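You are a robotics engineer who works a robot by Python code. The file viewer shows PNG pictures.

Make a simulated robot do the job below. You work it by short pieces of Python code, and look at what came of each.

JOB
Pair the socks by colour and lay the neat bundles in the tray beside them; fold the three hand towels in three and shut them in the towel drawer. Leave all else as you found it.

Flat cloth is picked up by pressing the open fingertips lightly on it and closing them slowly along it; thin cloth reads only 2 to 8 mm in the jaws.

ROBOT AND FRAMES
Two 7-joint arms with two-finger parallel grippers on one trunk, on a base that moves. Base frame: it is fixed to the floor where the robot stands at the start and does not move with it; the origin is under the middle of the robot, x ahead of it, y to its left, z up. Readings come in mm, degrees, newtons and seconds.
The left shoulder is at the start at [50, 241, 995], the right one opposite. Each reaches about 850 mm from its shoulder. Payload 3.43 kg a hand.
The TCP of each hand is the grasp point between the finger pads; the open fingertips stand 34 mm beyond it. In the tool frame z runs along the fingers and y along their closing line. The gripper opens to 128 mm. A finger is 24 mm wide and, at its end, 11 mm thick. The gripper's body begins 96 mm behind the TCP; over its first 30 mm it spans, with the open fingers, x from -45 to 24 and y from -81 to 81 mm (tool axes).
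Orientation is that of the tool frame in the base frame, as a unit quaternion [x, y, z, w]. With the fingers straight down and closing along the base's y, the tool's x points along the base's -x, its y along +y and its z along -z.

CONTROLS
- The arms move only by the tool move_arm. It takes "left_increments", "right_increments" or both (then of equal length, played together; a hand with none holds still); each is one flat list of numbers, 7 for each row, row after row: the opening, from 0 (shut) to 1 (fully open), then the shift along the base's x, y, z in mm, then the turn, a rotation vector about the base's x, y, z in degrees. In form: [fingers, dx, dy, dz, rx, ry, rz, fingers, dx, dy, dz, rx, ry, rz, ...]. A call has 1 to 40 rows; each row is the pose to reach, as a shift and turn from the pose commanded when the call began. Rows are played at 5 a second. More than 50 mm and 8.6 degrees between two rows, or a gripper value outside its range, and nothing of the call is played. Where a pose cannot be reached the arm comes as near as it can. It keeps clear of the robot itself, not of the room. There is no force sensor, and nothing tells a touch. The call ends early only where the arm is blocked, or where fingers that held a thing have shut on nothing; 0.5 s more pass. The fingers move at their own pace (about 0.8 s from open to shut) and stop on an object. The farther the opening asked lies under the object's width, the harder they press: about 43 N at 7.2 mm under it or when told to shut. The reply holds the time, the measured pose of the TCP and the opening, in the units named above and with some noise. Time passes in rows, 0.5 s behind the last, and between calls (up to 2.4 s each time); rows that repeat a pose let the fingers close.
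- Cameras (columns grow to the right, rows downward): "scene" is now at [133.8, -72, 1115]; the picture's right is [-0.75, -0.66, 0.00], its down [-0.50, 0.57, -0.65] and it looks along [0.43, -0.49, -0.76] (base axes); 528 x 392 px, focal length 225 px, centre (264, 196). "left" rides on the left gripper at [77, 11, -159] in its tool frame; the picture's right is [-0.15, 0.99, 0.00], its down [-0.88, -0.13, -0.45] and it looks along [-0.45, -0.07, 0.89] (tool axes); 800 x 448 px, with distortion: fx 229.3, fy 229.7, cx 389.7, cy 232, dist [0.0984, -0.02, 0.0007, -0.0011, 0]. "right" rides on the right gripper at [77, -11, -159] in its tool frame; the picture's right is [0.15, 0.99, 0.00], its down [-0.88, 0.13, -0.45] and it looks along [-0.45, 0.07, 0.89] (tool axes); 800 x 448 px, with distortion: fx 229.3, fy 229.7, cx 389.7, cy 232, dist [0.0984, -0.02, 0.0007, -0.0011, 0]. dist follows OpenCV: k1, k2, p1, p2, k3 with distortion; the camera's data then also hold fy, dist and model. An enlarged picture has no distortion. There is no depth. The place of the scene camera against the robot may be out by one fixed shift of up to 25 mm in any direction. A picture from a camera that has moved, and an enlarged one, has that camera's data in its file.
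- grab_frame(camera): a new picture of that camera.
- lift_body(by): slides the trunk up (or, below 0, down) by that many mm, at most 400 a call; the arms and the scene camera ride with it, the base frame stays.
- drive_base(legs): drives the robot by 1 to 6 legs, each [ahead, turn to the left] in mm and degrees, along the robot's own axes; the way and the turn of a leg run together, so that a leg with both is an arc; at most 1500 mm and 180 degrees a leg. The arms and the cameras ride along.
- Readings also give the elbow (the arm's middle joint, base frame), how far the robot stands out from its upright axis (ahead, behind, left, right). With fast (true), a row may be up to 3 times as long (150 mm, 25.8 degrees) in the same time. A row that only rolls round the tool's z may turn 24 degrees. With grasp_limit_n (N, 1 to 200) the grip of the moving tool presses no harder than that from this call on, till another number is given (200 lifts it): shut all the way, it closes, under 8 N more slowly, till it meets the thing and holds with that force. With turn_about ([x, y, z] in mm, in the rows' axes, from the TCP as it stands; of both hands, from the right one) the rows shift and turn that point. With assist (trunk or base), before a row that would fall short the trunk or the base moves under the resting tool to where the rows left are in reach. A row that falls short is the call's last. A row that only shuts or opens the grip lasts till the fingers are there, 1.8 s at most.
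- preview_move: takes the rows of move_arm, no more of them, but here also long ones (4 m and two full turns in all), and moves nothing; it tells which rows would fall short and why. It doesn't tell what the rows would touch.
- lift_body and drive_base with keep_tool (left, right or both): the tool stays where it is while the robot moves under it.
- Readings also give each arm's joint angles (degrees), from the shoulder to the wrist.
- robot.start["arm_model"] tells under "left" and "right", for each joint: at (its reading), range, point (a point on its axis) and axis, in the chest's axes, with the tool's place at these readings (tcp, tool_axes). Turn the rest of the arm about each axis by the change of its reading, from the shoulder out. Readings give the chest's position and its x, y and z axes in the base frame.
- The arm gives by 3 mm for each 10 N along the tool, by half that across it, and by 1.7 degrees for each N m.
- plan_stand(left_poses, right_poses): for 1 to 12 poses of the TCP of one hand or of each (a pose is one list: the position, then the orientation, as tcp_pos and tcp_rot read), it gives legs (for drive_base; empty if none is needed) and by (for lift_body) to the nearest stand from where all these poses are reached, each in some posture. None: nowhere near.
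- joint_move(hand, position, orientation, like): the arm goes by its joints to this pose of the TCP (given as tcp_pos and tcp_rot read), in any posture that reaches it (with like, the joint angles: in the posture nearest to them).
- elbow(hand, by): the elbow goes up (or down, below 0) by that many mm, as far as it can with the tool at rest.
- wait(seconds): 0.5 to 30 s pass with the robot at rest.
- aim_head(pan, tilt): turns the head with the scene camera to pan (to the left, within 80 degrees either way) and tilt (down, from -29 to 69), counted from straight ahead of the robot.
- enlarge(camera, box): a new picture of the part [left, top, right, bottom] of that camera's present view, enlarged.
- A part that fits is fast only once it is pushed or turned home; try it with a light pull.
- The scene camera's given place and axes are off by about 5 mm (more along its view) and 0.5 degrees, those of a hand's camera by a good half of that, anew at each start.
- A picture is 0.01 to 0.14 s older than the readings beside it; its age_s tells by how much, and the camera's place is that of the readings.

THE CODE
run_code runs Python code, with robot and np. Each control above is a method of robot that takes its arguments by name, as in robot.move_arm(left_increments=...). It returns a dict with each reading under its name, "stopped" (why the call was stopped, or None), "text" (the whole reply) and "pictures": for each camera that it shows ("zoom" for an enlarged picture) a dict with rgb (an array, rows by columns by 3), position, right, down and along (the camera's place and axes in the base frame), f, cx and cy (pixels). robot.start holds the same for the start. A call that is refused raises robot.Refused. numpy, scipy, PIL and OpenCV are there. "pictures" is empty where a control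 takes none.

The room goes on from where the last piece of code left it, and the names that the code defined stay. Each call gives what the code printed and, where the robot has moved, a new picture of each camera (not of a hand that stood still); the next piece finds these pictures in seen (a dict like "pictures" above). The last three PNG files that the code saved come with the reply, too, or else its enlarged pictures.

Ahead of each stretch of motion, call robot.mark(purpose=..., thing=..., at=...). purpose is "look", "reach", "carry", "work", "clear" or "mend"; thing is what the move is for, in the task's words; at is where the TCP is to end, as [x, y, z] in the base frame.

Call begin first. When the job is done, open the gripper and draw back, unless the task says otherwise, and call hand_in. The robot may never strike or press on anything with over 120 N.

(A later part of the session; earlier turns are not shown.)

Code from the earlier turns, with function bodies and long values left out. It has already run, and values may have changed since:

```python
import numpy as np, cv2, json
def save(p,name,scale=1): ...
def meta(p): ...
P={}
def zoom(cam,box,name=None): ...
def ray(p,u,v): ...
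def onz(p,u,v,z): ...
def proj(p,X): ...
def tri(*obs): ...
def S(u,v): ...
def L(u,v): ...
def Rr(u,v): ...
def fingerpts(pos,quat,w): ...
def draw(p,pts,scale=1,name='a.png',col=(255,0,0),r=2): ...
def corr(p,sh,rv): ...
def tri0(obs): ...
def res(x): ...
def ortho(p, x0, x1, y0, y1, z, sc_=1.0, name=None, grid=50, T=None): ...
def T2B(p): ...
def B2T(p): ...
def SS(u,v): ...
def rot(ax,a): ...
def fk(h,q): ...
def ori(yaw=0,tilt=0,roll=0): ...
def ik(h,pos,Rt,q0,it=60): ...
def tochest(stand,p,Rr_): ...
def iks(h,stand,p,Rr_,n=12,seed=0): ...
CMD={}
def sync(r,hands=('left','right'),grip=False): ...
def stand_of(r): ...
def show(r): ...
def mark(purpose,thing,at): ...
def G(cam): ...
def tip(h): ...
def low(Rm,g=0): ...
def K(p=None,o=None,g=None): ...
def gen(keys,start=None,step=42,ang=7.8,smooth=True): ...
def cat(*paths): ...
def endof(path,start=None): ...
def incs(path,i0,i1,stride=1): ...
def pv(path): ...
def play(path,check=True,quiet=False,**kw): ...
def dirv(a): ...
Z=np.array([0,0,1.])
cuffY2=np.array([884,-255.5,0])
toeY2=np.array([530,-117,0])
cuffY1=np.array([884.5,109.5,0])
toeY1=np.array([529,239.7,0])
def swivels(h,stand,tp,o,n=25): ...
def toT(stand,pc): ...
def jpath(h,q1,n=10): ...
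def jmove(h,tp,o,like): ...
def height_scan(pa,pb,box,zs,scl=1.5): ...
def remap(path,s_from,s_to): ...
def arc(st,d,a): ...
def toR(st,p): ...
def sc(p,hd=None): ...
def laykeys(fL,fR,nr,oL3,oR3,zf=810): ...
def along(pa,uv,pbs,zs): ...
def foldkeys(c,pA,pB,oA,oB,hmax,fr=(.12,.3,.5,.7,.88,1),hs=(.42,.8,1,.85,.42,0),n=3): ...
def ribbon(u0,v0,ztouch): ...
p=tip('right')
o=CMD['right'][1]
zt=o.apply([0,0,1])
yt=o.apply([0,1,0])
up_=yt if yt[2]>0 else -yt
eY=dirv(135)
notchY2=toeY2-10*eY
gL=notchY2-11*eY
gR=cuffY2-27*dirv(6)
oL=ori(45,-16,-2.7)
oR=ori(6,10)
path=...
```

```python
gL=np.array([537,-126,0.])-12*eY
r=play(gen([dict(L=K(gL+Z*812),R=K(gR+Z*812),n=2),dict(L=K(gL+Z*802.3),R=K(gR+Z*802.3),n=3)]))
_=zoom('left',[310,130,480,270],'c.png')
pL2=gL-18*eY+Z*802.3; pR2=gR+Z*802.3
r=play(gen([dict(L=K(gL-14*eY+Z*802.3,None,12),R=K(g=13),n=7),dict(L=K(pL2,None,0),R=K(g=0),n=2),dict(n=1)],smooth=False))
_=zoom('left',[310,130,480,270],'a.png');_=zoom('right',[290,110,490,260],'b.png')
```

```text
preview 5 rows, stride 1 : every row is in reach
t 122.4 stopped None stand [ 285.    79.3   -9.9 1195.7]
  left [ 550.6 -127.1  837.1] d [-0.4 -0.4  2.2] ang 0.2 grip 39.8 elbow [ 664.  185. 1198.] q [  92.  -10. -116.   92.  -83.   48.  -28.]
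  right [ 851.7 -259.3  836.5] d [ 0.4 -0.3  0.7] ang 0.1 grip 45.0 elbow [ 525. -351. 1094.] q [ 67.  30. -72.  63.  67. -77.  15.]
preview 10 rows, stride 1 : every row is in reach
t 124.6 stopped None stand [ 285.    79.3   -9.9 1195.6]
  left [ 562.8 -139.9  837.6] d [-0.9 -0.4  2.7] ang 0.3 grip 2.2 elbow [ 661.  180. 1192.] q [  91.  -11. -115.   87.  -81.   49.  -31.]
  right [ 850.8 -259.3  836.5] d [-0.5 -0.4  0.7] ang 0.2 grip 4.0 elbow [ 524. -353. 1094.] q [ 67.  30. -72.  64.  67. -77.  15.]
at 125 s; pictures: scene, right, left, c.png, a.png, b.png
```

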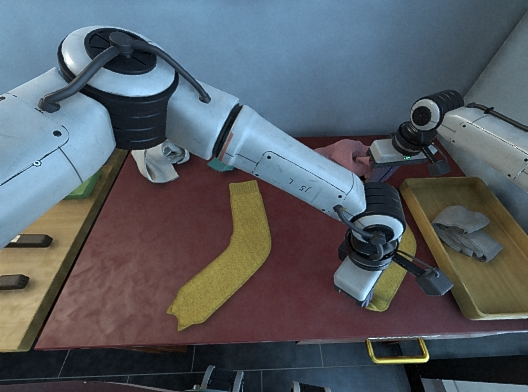

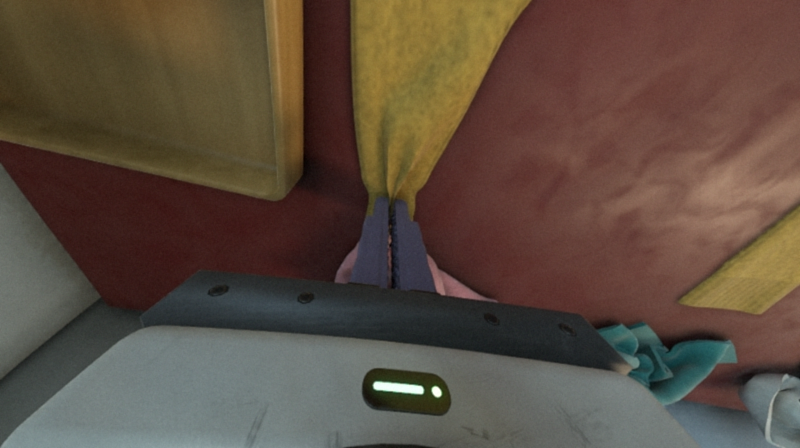

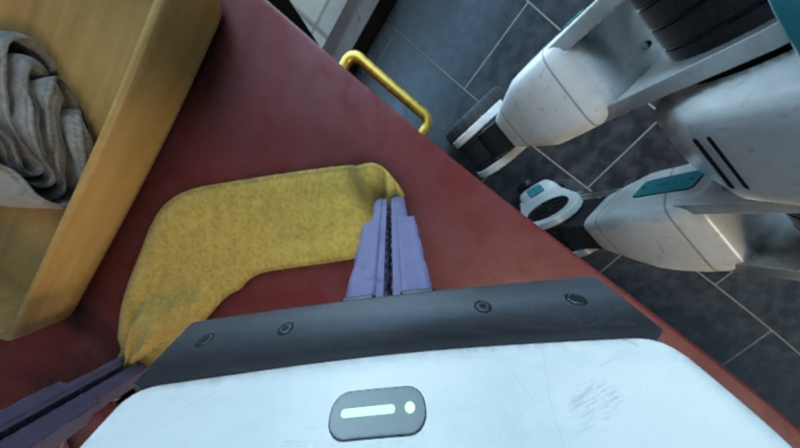

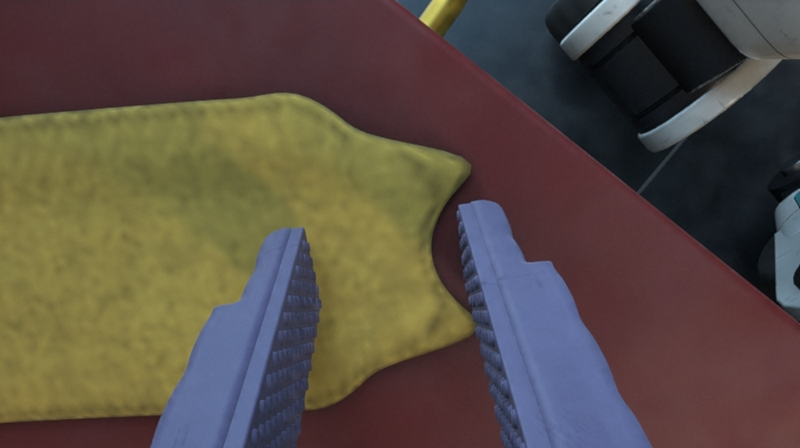

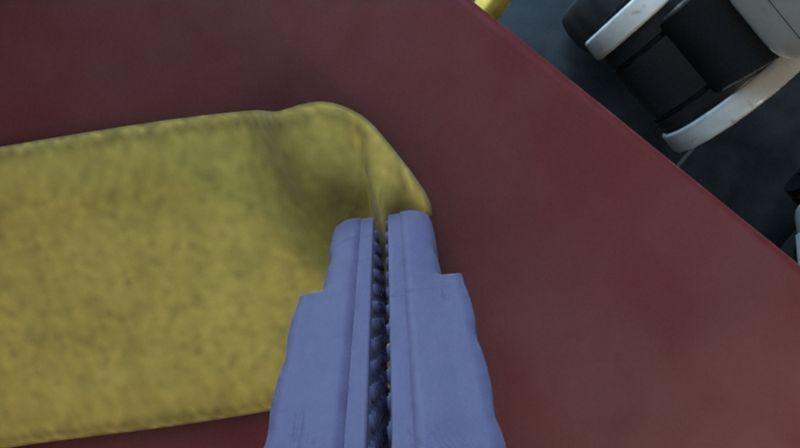

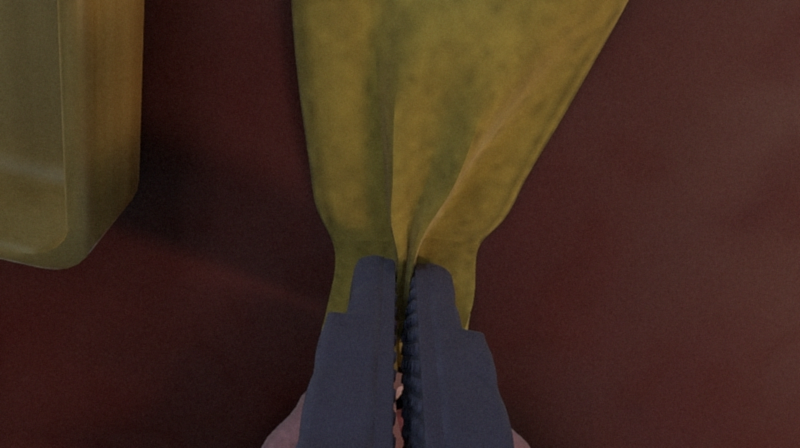

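```python
fL=pL2+(toeY1-toeY2); fR=pR2+(cuffY1-cuffY2); fL[2]=0; fR[2]=0
ch=(fR-fL)/np.linalg.norm(fR-fL); nr=np.array([ch[1],-ch[0],0]); print(fL,fR,np.linalg.norm(fR-fL),np.linalg.norm(pR2-pL2))
mark('carry','yellow sock onto its mate',fR+[0,0,842])
path=gen([dict(L=K(pL2+[-1,6,45]),R=K(pR2+[-5,6,45]),n=3),dict(L=K(pL2+[0,70,115],ori(45,-18)),R=K(pR2+[-3,70,115]),n=4),dict(L=K(fL+nr*150+ch*28+Z*935,ori(45,-22)),R=K(fR+nr*150+ch*26+Z*935,ori(6,16)),n=5),dict(L=K(fL+nr*80+ch*12+Z*930,ori(45,-22)),R=K(fR+nr*80+ch*12+Z*930,ori(6,18)),n=3)])
r=play(path)
P['l10']=G('left');P['r11']=G('right');P['s12']=sc(G('scene'))
```

```text
[557.2 209.5   0. ] [857.6 106.7   0. ] 317.5385268964384 318.91563528243233
preview 15 rows, stride 1 : every row is in reach
t 128.0 stopped None stand [ 285.    79.3   -9.9 1195. ]
  left [550.8 139.1 961.5] d [-0.9  0.2 -0. ] ang 0.3 grip 2.2 elbow [ 618.  495. 1250.] q [ 107.   50. -112.  138.  -73.   60.  -46.]
  right [833.3  25.8 963.1] d [ 0.6 -0.2  0.8] ang 0.2 grip 4.0 elbow [ 594. -226. 1134.] q [ 78.   4. -74.  77.  60. -90.  52.]
at 128 s; pictures: scene, right, left
```

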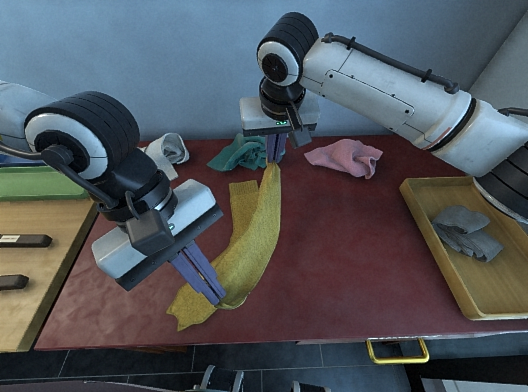

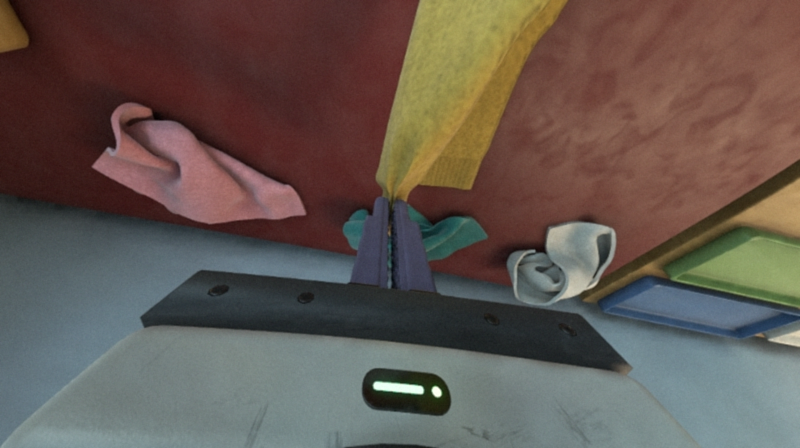

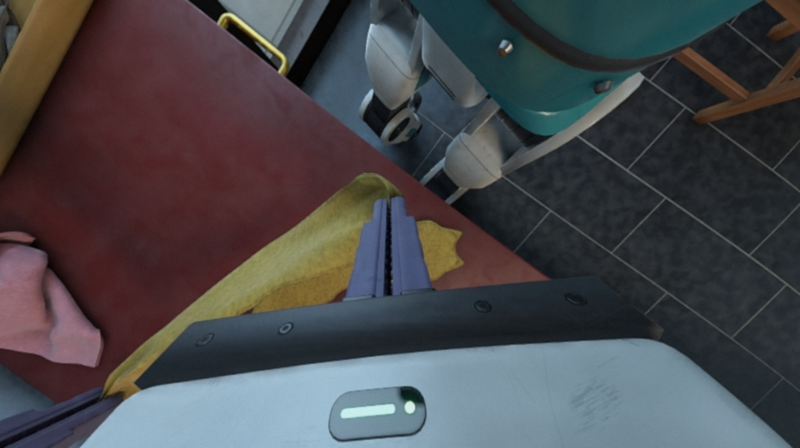

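```python
zs=sc(zoom('scene',[200,150,320,320],'a.png'));zl=zoom('left',[130,160,430,370],'b.png')
along(P['s12'],(277,242),[P['l10'],P['r11']],[815,830,845,860,875,890])
along(P['s12'],(279,232),[P['l10'],P['r11']],[815,830,845,860,875,890])
print(tip('left'),tip('right'))
```

```text
(277, 242) [682.4  23.7 815. ] [276.9 244.8] [448.1 -67.2]
(277, 242) [675.   24.7 830. ] [274.5 242.6] [457.5 -89.2]
(277, 242) [667.6  25.7 845. ] [271.8 240.2] [ 468.9 -115.5]
(277, 242) [660.2  26.7 860. ] [268.8 237.5] [ 482.8 -147.2]
(277, 242) [652.8  27.8 875. ] [265.5 234.5] [ 499.8 -184.7]
(277, 242) [645.4  28.8 890. ] [261.8 231.2] [ 519.6 -225.1]
(279, 232) [708.7  17.1 815. ] [262.5 256.6] [425.9 -14.2]
(279, 232) [700.5  18.3 830. ] [259.8 254.6] [432.9 -30.8]
(279, 232) [692.3  19.6 845. ] [256.9 252.4] [441.4 -51. ]
(279, 232) [684.1  20.8 860. ] [253.6 250. ] [451.9 -75.7]
(279, 232) [675.9  22.  875. ] [250.  247.3] [ 465.  -106.3]
(279, 232) [667.7  23.3 890. ] [245.9 244.3] [ 481.8 -144.6]
[542.7 129.9 930. ] [843.1  27.1 930. ]
at 129 s; pictures: a.png, b.png
```

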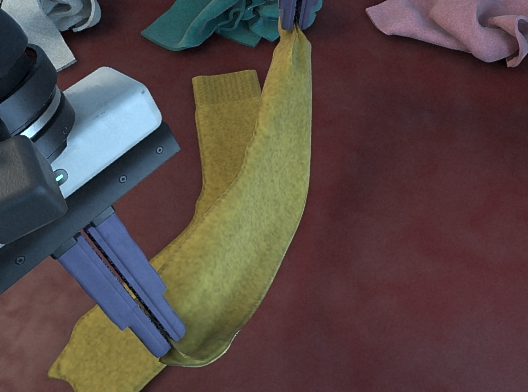

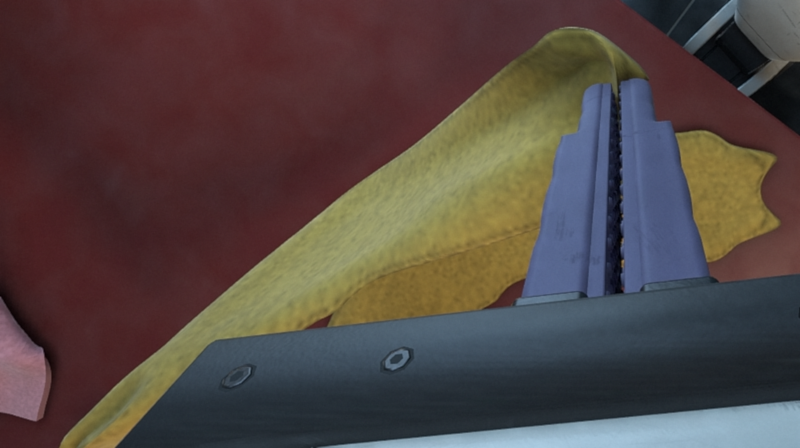

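```python
ks=[]
for (h_,o_,c_,tl) in [(104,73,6,-22),(80,40,3,-18),(45,15,0,-12),(0,0,0,-3)]:
    ks.append(dict(L=K(fL+nr*o_+ch*c_+Z*(807+h_),ori(45,tl)),R=K(fR+nr*o_+ch*c_+Z*(809+h_),ori(6,18)),n=3))
r=play(gen(ks))
zs=sc(zoom('scene',[160,150,320,340],'a.png'));zl=zoom('left',[100,130,480,380],'b.png');_=zoom('right',[290,0,560,260],'c.png')
```

```text
preview 12 rows, stride 1 : every row is in reach
t 131.6 stopped None stand [ 285.1   79.3   -9.9 1194.3]
  left [558.3 209.9 841.8] d [-0.2 -0.9  0.8] ang 0.3 grip 2.2 elbow [ 629.  489. 1197.] q [  94.   49. -126.  142. -114.   65.  -29.]
  right [847.3 105.4 842. ] d [ 0.1 -0.2  0.7] ang 0.1 grip 4.0 elbow [ 586. -134. 1090.] q [ 69. -12. -82.  53.  52. -75.  50.]
at 132 s; pictures: scene, right, left, a.png, b.png, c.png
```

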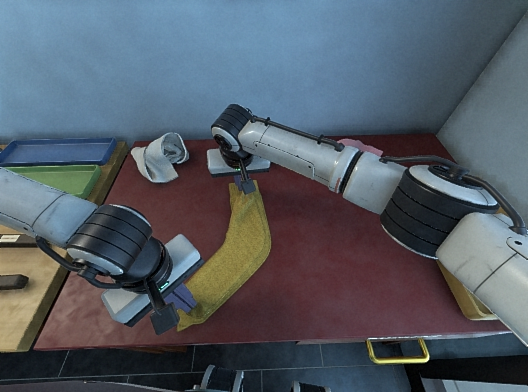

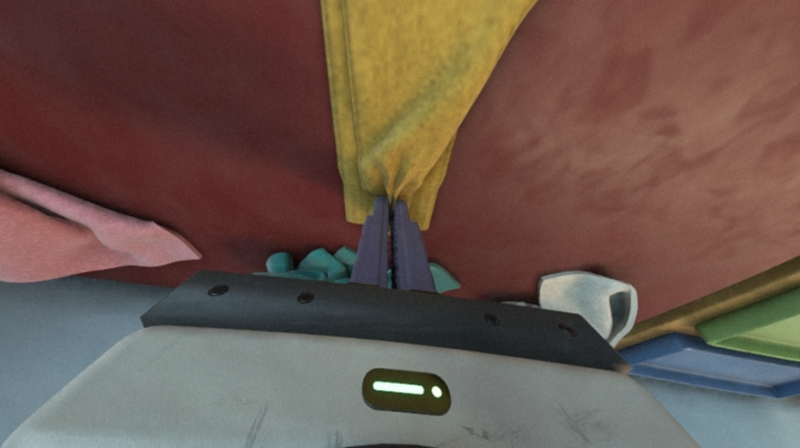

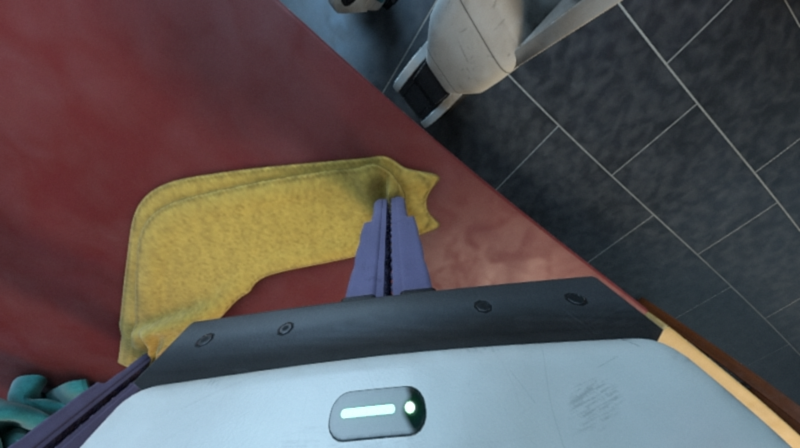

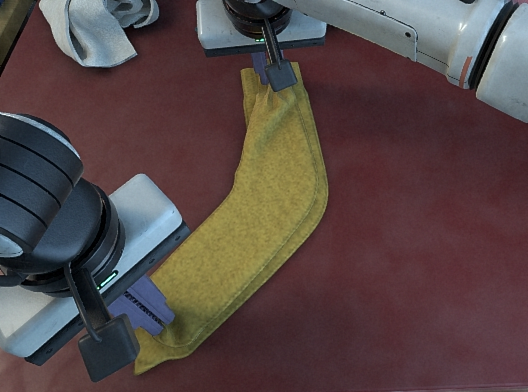

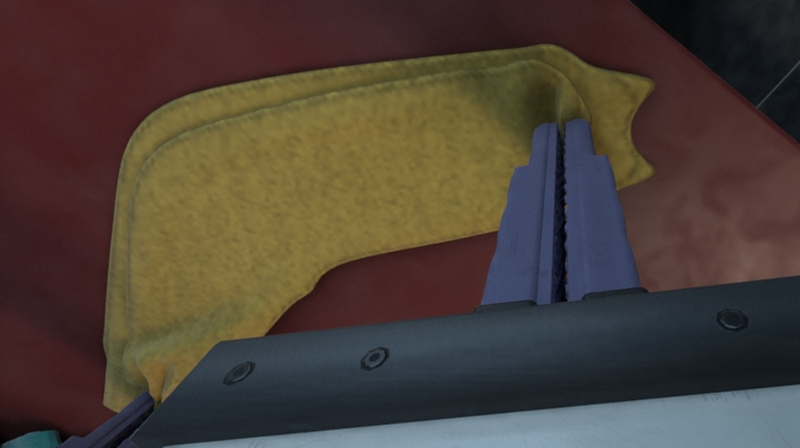

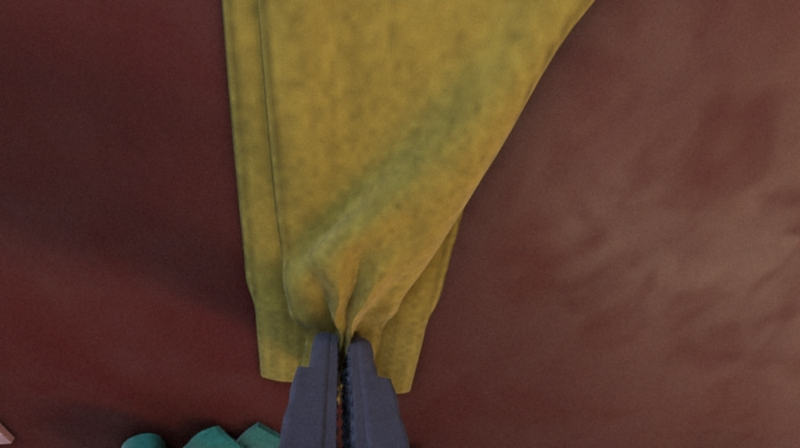

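```python
mark('clear','yellow sock',[760,-60,930])
r=play(gen([dict(R=K(fR+Z*806.5),n=1),dict(R=K(g=48),L=K(fL+19*eY+Z*808,ori(45,-5,-3),40),n=7),dict(R=K(fR+[-5,-3,850]),n=3),dict(R=K([770,-60,900],ori(40,8,-3),44),n=6)]))
zs=sc(zoom('scene',[160,150,320,340],'a.png'));zl=zoom('left',[300,130,480,270],'b.png')
```

```text
preview 18 rows, stride 1 : left hand would fall short: row 6, 7, 8, 9, 10, 11, 12, 13, 14, 15, 16, 17, 18 (row 6: joint 4 at its end (1 is at the shoulder); short by 5.0 mm and 1.0 degrees; the last pose is in reach with the trunk moved by -300.0 mm; with assist the robot looks for a place from which the rows are in reach)
Traceback (most recent call last):
  File "code57", line 3, in <module>
    r=play(gen([dict(R=K(fR+Z*806.5),n=1),dict(R=K(g=48),L=K(fL+19*eY+Z*808,ori(45,-5,-3),40),n=7),dict(R=K(fR+[-5,-3,850]),n=3),dict(R=K([770,-60,900],ori(40,8,-3),44),n=6)]))
  File "code15", line 55, in play
    if check and not pv(path): raise RuntimeError('preview failed')
                               ^^^^^^^^^^^^^^^^^^^^^^^^^^^^^^^^^^^^
RuntimeError: preview failed
at 132 s; pictures: scene
```

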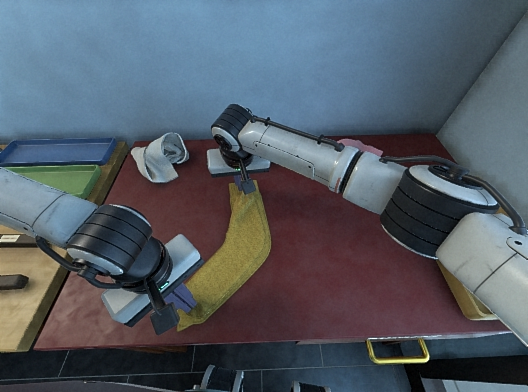

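```python
oT=ori(45,-11,-3)
r=play(gen([dict(R=K(fR+Z*806.5),L=K(fL+Z*809,ori(45,-8)),n=2),dict(R=K(g=48),L=K(fL+19*eY+Z*810,oT,40),n=7),dict(R=K(fR+[-5,-3,850]),n=3),dict(R=K([770,-60,900],ori(40,8,-3),44),n=6)]))
zs=sc(zoom('scene',[160,150,320,340],'a.png'));zl=zoom('left',[300,130,480,270],'b.png')
```

```text
preview 19 rows, stride 1 : every row is in reach
t 135.8 stopped None stand [ 285.    79.3   -9.9 1195.3]
  left [547.1 228.2 843.7] d [ 0.  -0.5  0.4] ang 0.2 grip 39.6 elbow [ 572.  549. 1186.] q [  91.   64. -125.  143. -112.   60.  -43.]
  right [764.8 -62.1 933.5] d [-0.4 -0.4 -0.1] ang 0.4 grip 45.2 elbow [ 559. -318. 1127.] q [ 76.  23. -76.  94.  72. -92.  18.]
at 136 s; pictures: scene, right, left, a.png, b.png
```

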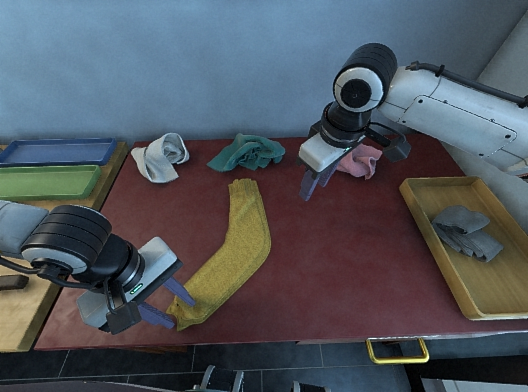

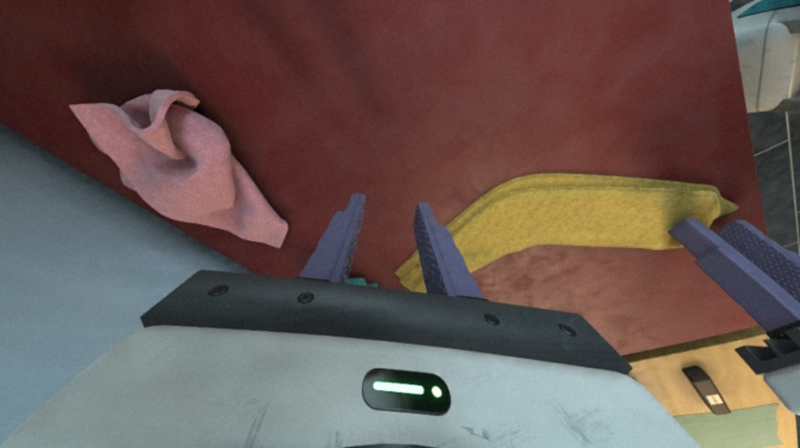

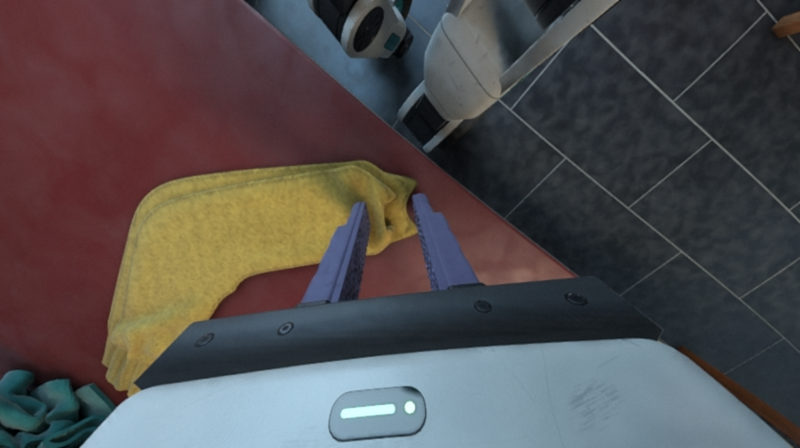

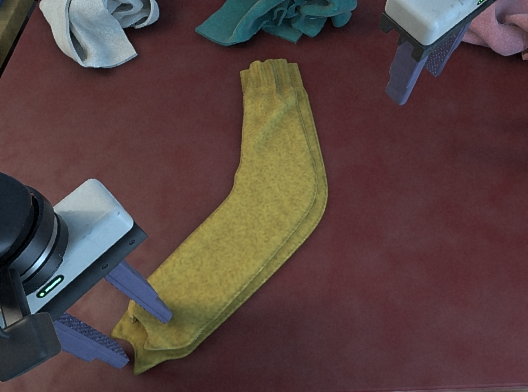

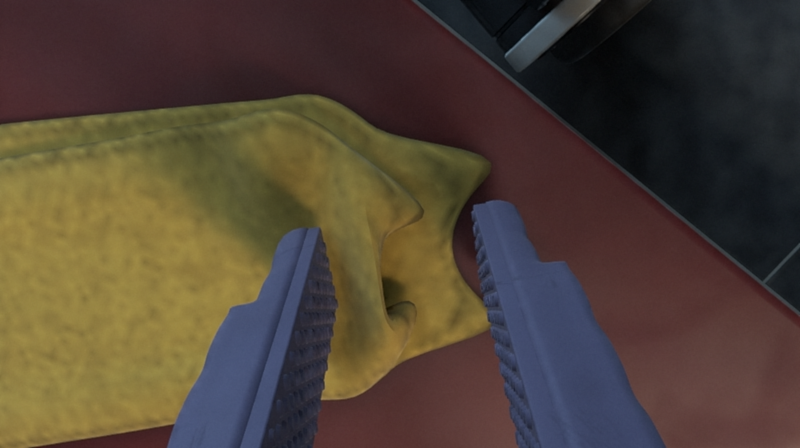

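```python
mark('work','fold the yellow pair',fL+[0,0,838])
oT=ori(45,-14,-5.5)
r=play(gen([dict(L=K(fL+19*eY+Z*804.3,oT,40),n=3)]))
r=play(gen([dict(L=K(fL+6*eY+Z*805,ori(45,-13,-7),14),n=7),dict(L=K(fL+2*eY+Z*805.5,None,0),n=2),dict(n=1)],smooth=False))
zl=zoom('left',[300,130,480,270],'b.png')
```

```text
preview 3 rows, stride 1 : every row is in reach
t 136.7 stopped None stand [ 285.    79.3   -9.9 1193.9]
  left [547.4 230.1 838.5] d [ 0.1 -0.9  1.4] ang 0.3 grip 39.4 elbow [ 547.  565. 1176.] q [  87.   70. -122.  143. -113.   57.  -49.]
  right [764.8 -62.1 933.6] d [-0.4 -0.4 -0. ] ang 0.3 grip 45.2 elbow [ 559. -318. 1126.] q [ 76.  22. -76.  94.  72. -92.  18.]
preview 10 rows, stride 1 : every row is in reach
t 138.7 stopped None stand [ 285.    79.3   -9.9 1193.8]
  left [558.  219.2 839. ] d [-0.2  0.   0.6] ang 0.3 grip 4.6 elbow [ 560.  556. 1175.] q [  86.   67. -121.  142. -114.   57.  -46.]
  right [764.9 -62.1 933.7] d [-0.3 -0.4  0.1] ang 0.4 grip 45.2 elbow [ 559. -318. 1126.] q [ 76.  22. -76.  94.  72. -92.  18.]
at 139 s; pictures: scene, left, b.png
```

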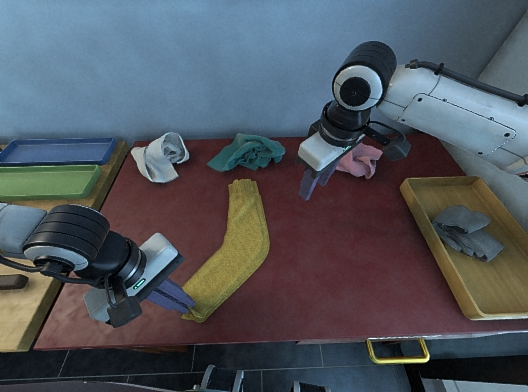

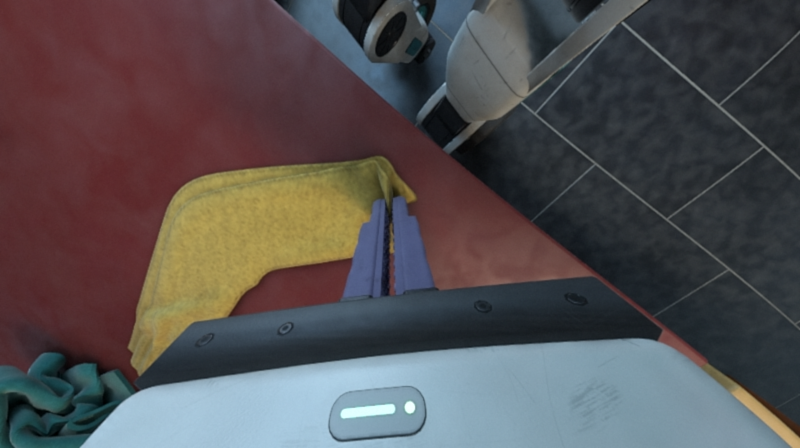

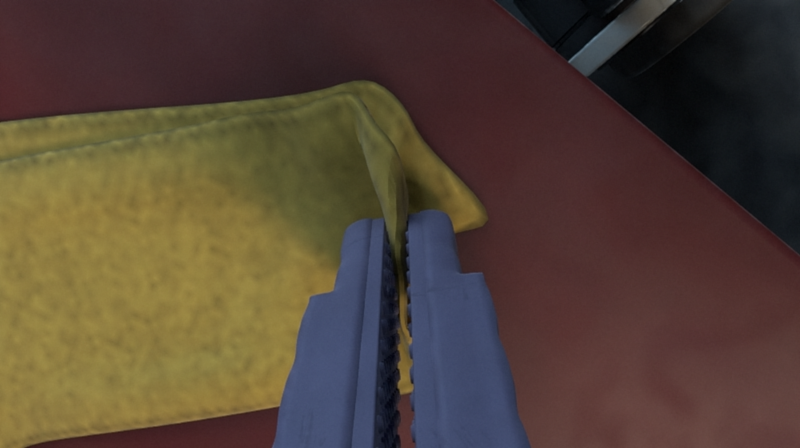

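```python
pA=tip('left'); pB=np.array([853,107,816.])
mark('work','fold the yellow pair',pB+[0,0,34])
ks=foldkeys('L',pA,pB,CMD['left'][1],ori(97,-5,14),116)
ks[1]['R']=K([740,-110,905],ori(55,5,-5),44)
full=gen(ks); n=len(full['left'])
r=play({h:full[h][:6] for h in full})
zs=sc(zoom('scene',[160,170,320,340],'a.png'));_=zoom('right',[430,100,800,330],'b.png')
```

```text
preview 6 rows, stride 1 : every row is in reach
t 140.4 stopped None stand [ 285.    79.3   -9.9 1195.3]
  left [648.6 186.2 934.9] d [ 0.  -0.1  0.3] ang 0.1 grip 4.4 elbow [ 603.  518. 1222.] q [ 100.   56. -108.  127.  -83.   69.  -41.]
  right [ 735.6 -110.6  939. ] d [-0.3  0.1  0.3] ang 0.2 grip 45.2 elbow [ 534. -358. 1135.] q [ 76.  32. -77. 102.  74. -93.   3.]
at 141 s; pictures: scene, right, left, a.png, b.png
```

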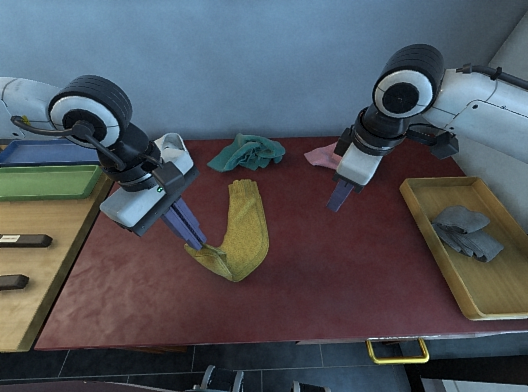

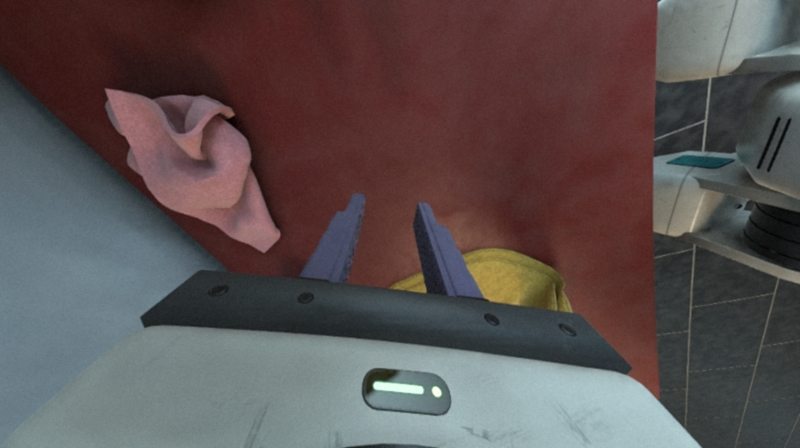

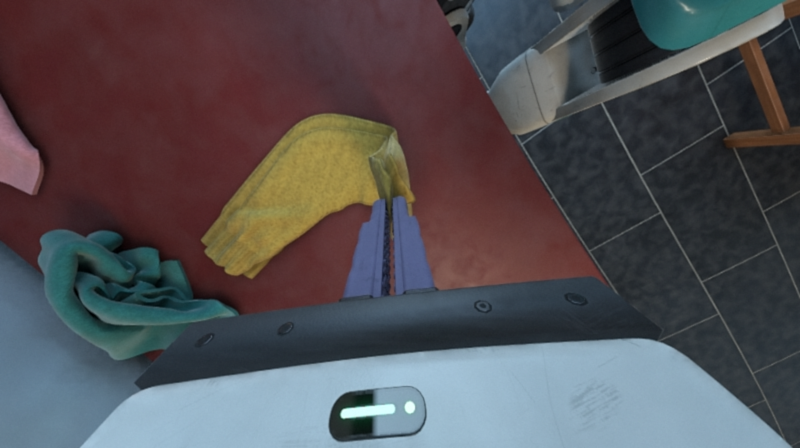

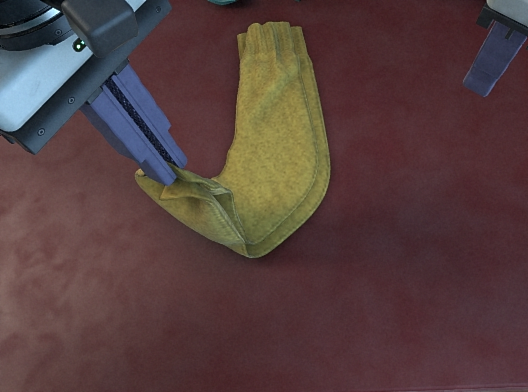

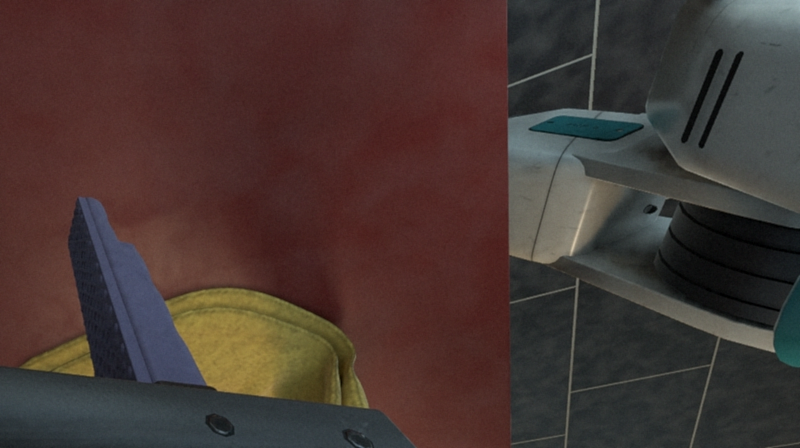

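```python
r=play({'left':full['left'][6:]})
zs=sc(zoom('scene',[200,160,300,270],'a.png'));zl=zoom('left',[300,100,660,300],'b.png')
```

```text
preview 12 rows, stride 1 : every row is in reach
t 143.5 stopped None stand [ 285.    79.3   -9.9 1194.8]
  left [860.2 110.5 848.8] d [-0.7 -0.4 -0.1] ang 0.2 grip 4.4 elbow [ 686.  315. 1160.] q [  84.   15. -106.   47.  -68.   79.  -45.]
  right [ 735.8 -110.9  939.1] d [-0.1 -0.2  0.4] ang 0.4 grip 45.2 elbow [ 534. -358. 1134.] q [ 76.  31. -77. 102.  74. -93.   3.]
at 144 s; pictures: scene, left, a.png, b.png
```

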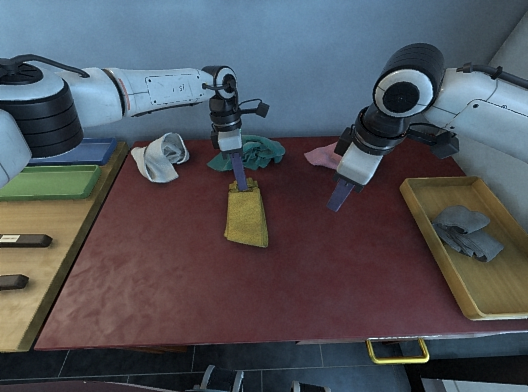

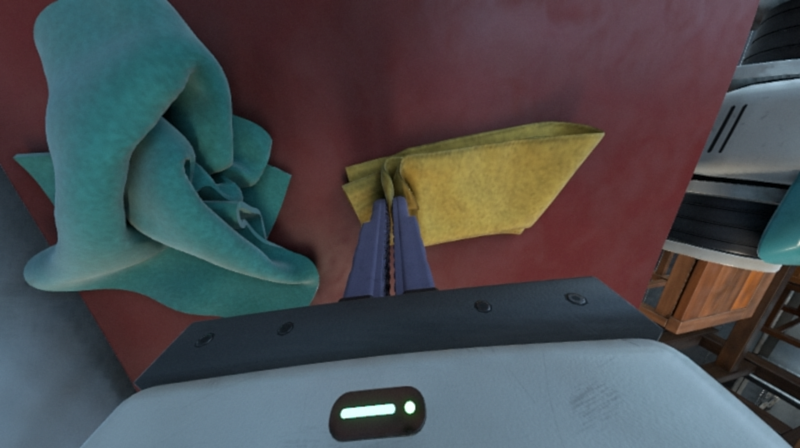

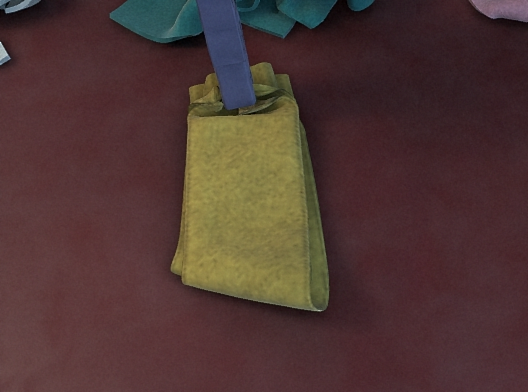

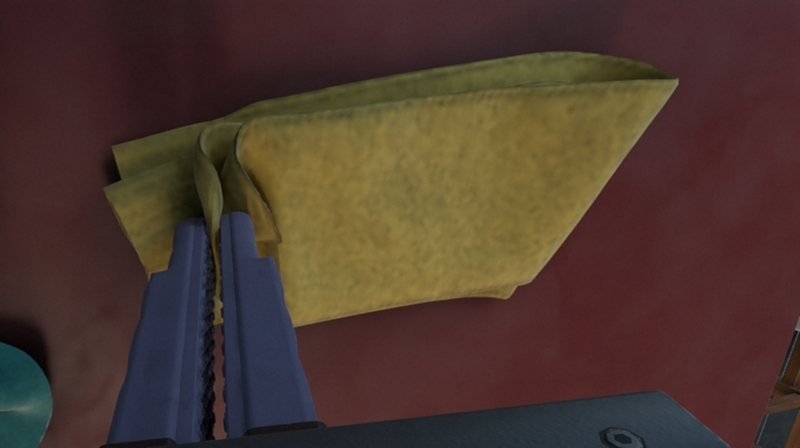

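```python
mark('clear','yellow pair',[720,330,970])
p=tip('left')
r=play(gen([dict(L=K(p+[3,-3,-1]),n=1),dict(L=K(p+[10,-3,-1],None,20),n=3),dict(L=K(p+[16,0,35],ori(97,-5,8),24),n=3),dict(L=K([810,220,915],ori(85,-4,0),36),n=4),dict(L=K([730,340,935],ori(70,0,0),40),n=4)]))
P['s13']=sc(zoom('scene',[200,160,300,270],'a.png')); _=ortho(P['s13'],620,920,0,200,810,3,'b.png',T=T2B)
_=ortho(sc(zoom('scene',[400,160,528,330])),490,880,-560,-310,812,2.4,'c.png',T=T2B)
```

```text
preview 16 rows, stride 1 : every row is in reach
t 147.3 stopped None stand [ 285.    79.3   -9.9 1194.6]
  left [729.5 339.4 969. ] d [-0.5 -0.6 -0. ] ang 0.3 grip 39.4 elbow [ 537.  570. 1229.] q [ 111.   71. -112.  117.  -85.   85.  -56.]
  right [ 735.9 -111.4  938.8] d [ 0.1 -0.7  0.1] ang 0.3 grip 45.2 elbow [ 534. -359. 1134.] q [ 76.  32. -77. 102.  74. -93.   3.]
at 147 s; pictures: scene, left, a.png, b.png, c.png
```

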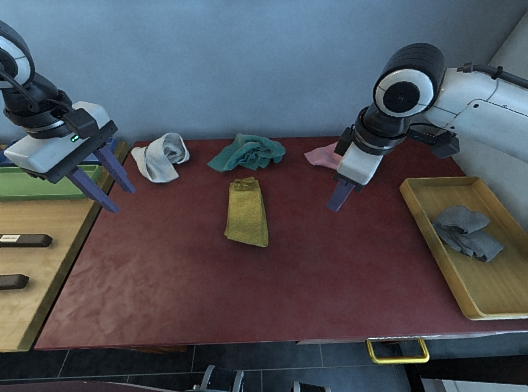

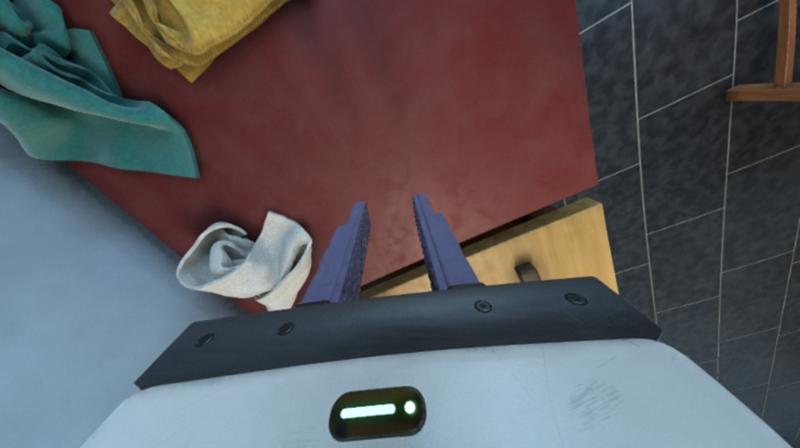

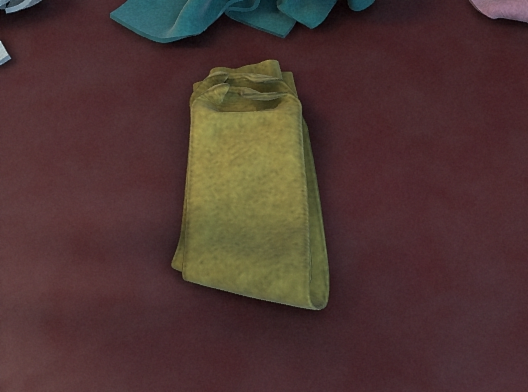

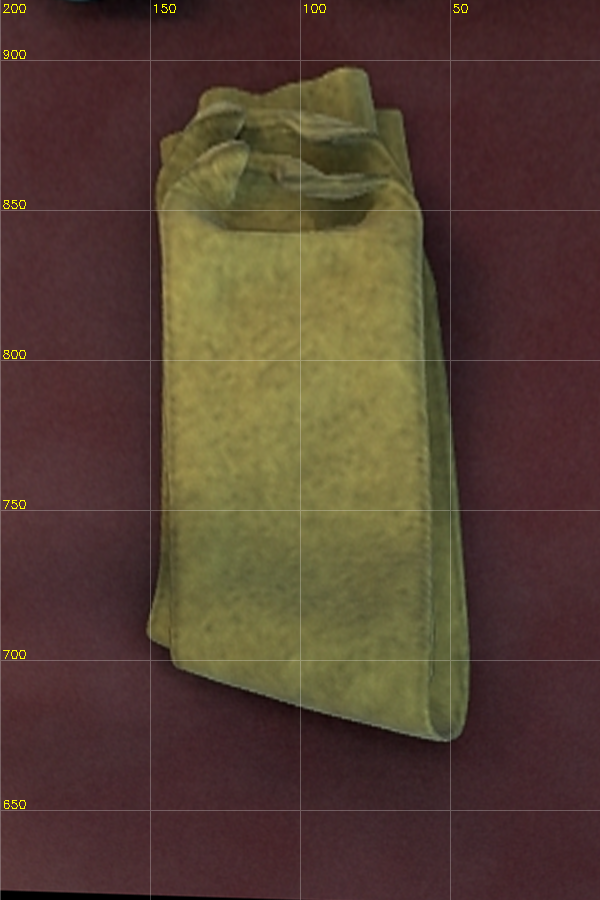

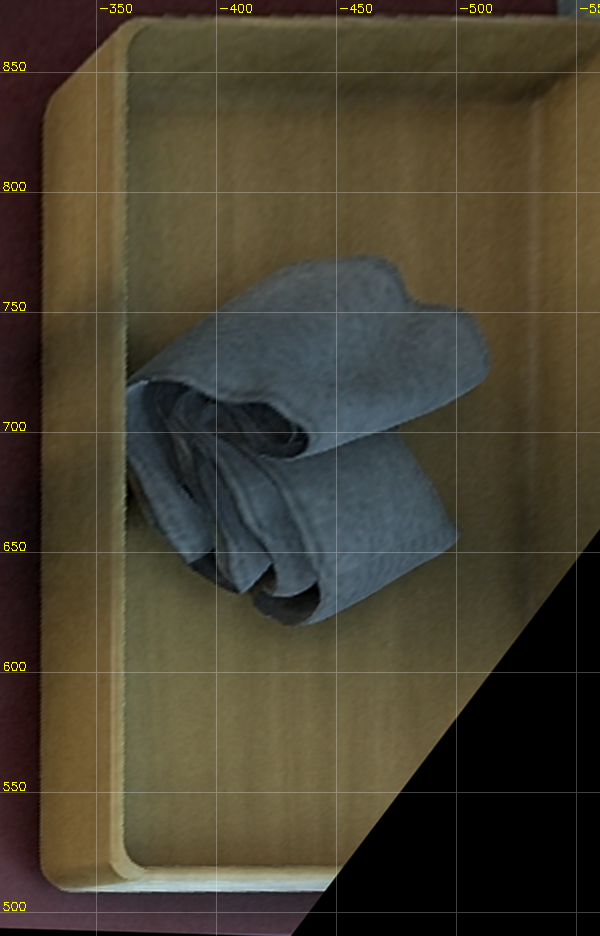

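```python
mark('reach','grey sock bundle',[795,-405,846])
r=play(gen([dict(R=K([770,-330,925],ori(15,8),40),n=6),dict(R=K([800,-405,890],ori(0,5),40),n=4)]))
P['r12']=G('right'); _=zoom('right',[250,0,560,220],'a.png')
_=ortho(P['r12'],490,880,-560,-310,835,2.4,'b.png',T=T2B)
```

```text
preview 11 rows, stride 1 : every row is in reach
t 149.9 stopped None stand [ 285.1   79.3   -9.9 1195.3]
  left [729.9 339.1 969. ] d [-0.1 -0.9 -0. ] ang 0.3 grip 39.4 elbow [ 539.  569. 1230.] q [ 111.   71. -112.  117.  -85.   85.  -56.]
  right [ 796.9 -405.1  924.1] d [-0.1 -0.1  0.2] ang 0.1 grip 39.2 elbow [ 477. -416. 1142.] q [ 75.  46. -69.  64.  76. -89.   6.]
at 150 s; pictures: scene, right, a.png, b.png
```

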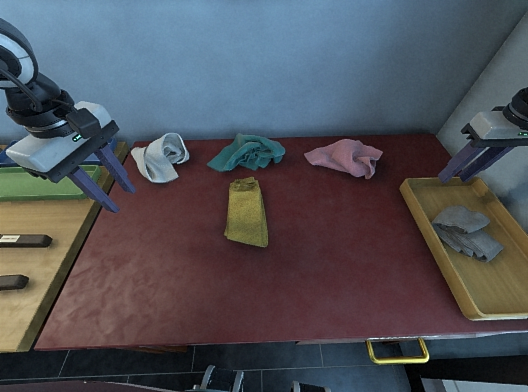

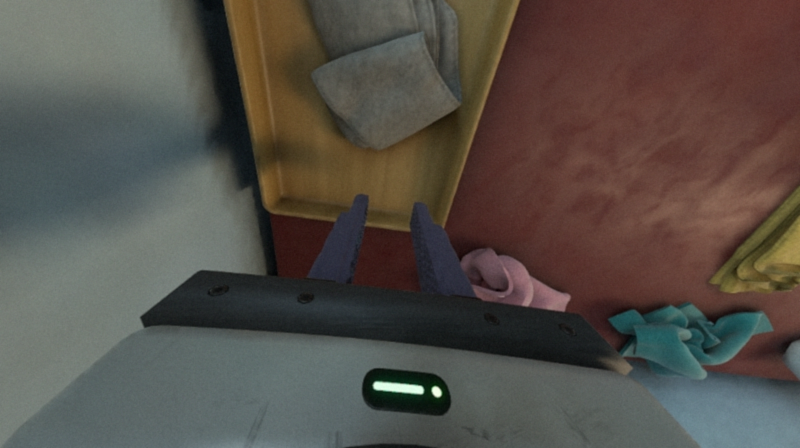

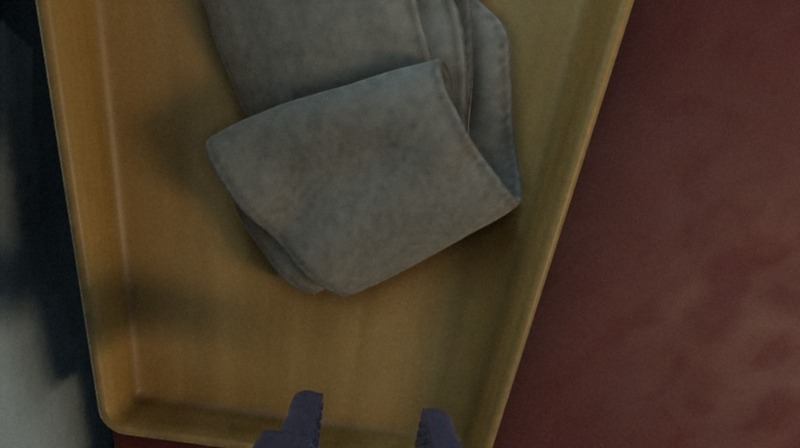

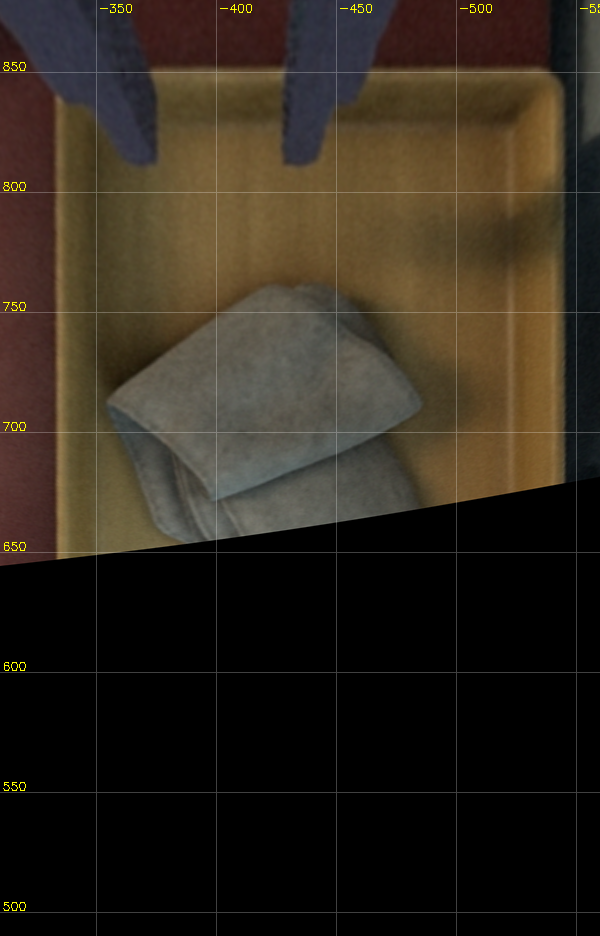

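```python
mark('work','slide the grey bundle along the tray',[680,-418,848])
r=play(gen([dict(R=K([792,-412,830],ori(5,0),34),n=3),dict(R=K([775,-412,814]),n=2),dict(R=K([682,-418,814],ori(0,0)),n=8),dict(R=K([695,-416,830]),n=2),dict(R=K([700,-400,890]),n=3)]))
P['r13']=G('right'); _=zoom('right',[250,0,560,260],'a.png')
_=ortho(P['r13'],490,880,-560,-310,830,2.4,'b.png',T=T2B)
```

```text
preview 18 rows, stride 1 : every row is in reach
t 154.1 stopped None stand [ 285.1   79.3   -9.9 1195.9]
  left [730.2 339.1 968.9] d [ 0.2 -0.9 -0.1] ang 0.3 grip 39.4 elbow [ 539.  569. 1230.] q [ 110.   71. -112.  116.  -85.   85.  -56.]
  right [ 700.  -401.   924.4] d [ 0.  -1.   0.4] ang 0.3 grip 33.2 elbow [ 404. -456. 1148.] q [ 70.  62. -69.  88.  80. -93.  14.]
at 154 s; pictures: scene, right, a.png, b.png
```

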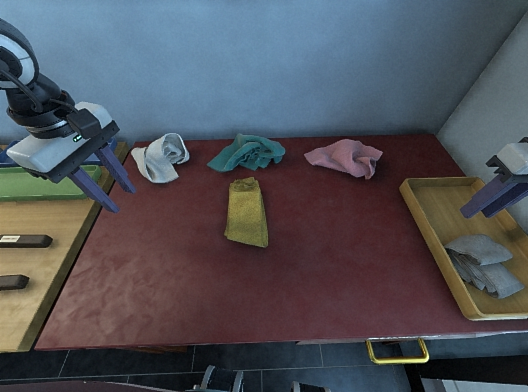

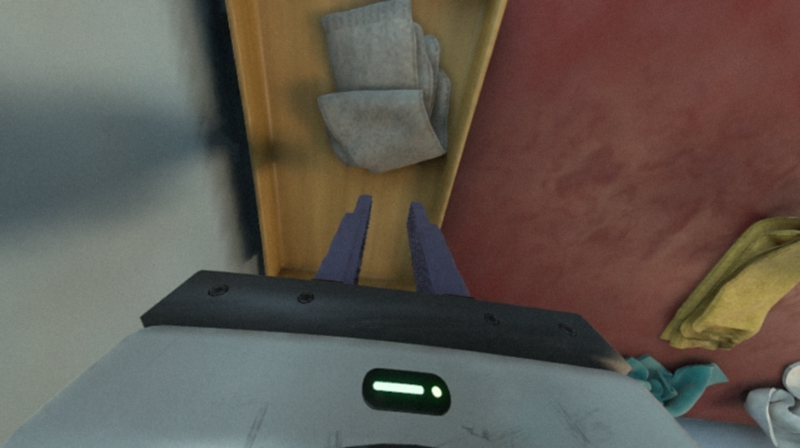

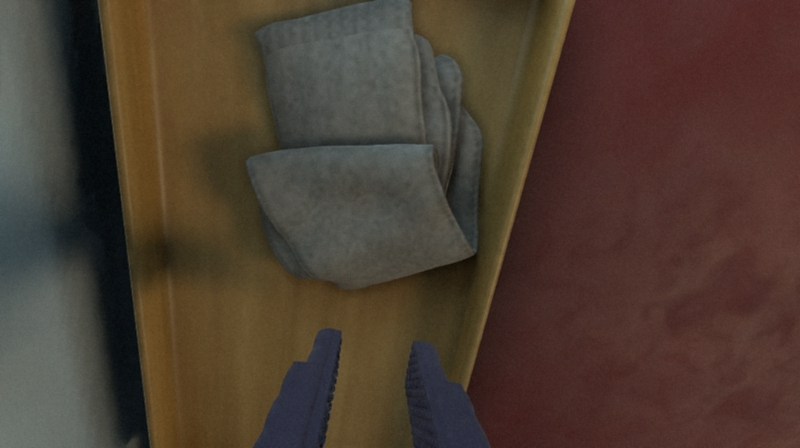

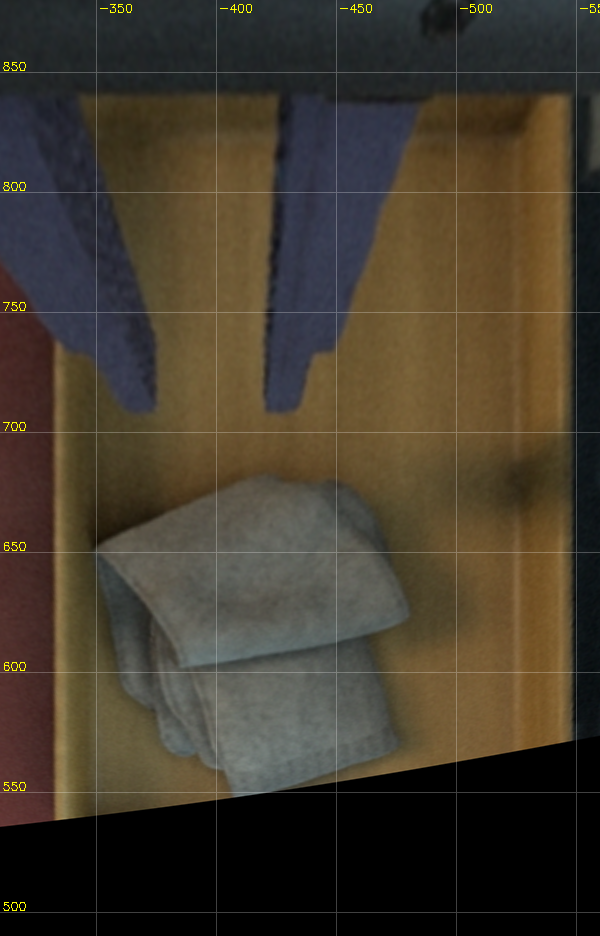

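```python
zs=sc(zoom('scene',[438,222,528,302])); save(zs,'a.png',2)
zr=zoom('right',[290,0,490,180]); save(zr,'b.png',1.5)
```

```text
at 154 s; pictures: a.png, b.png
```

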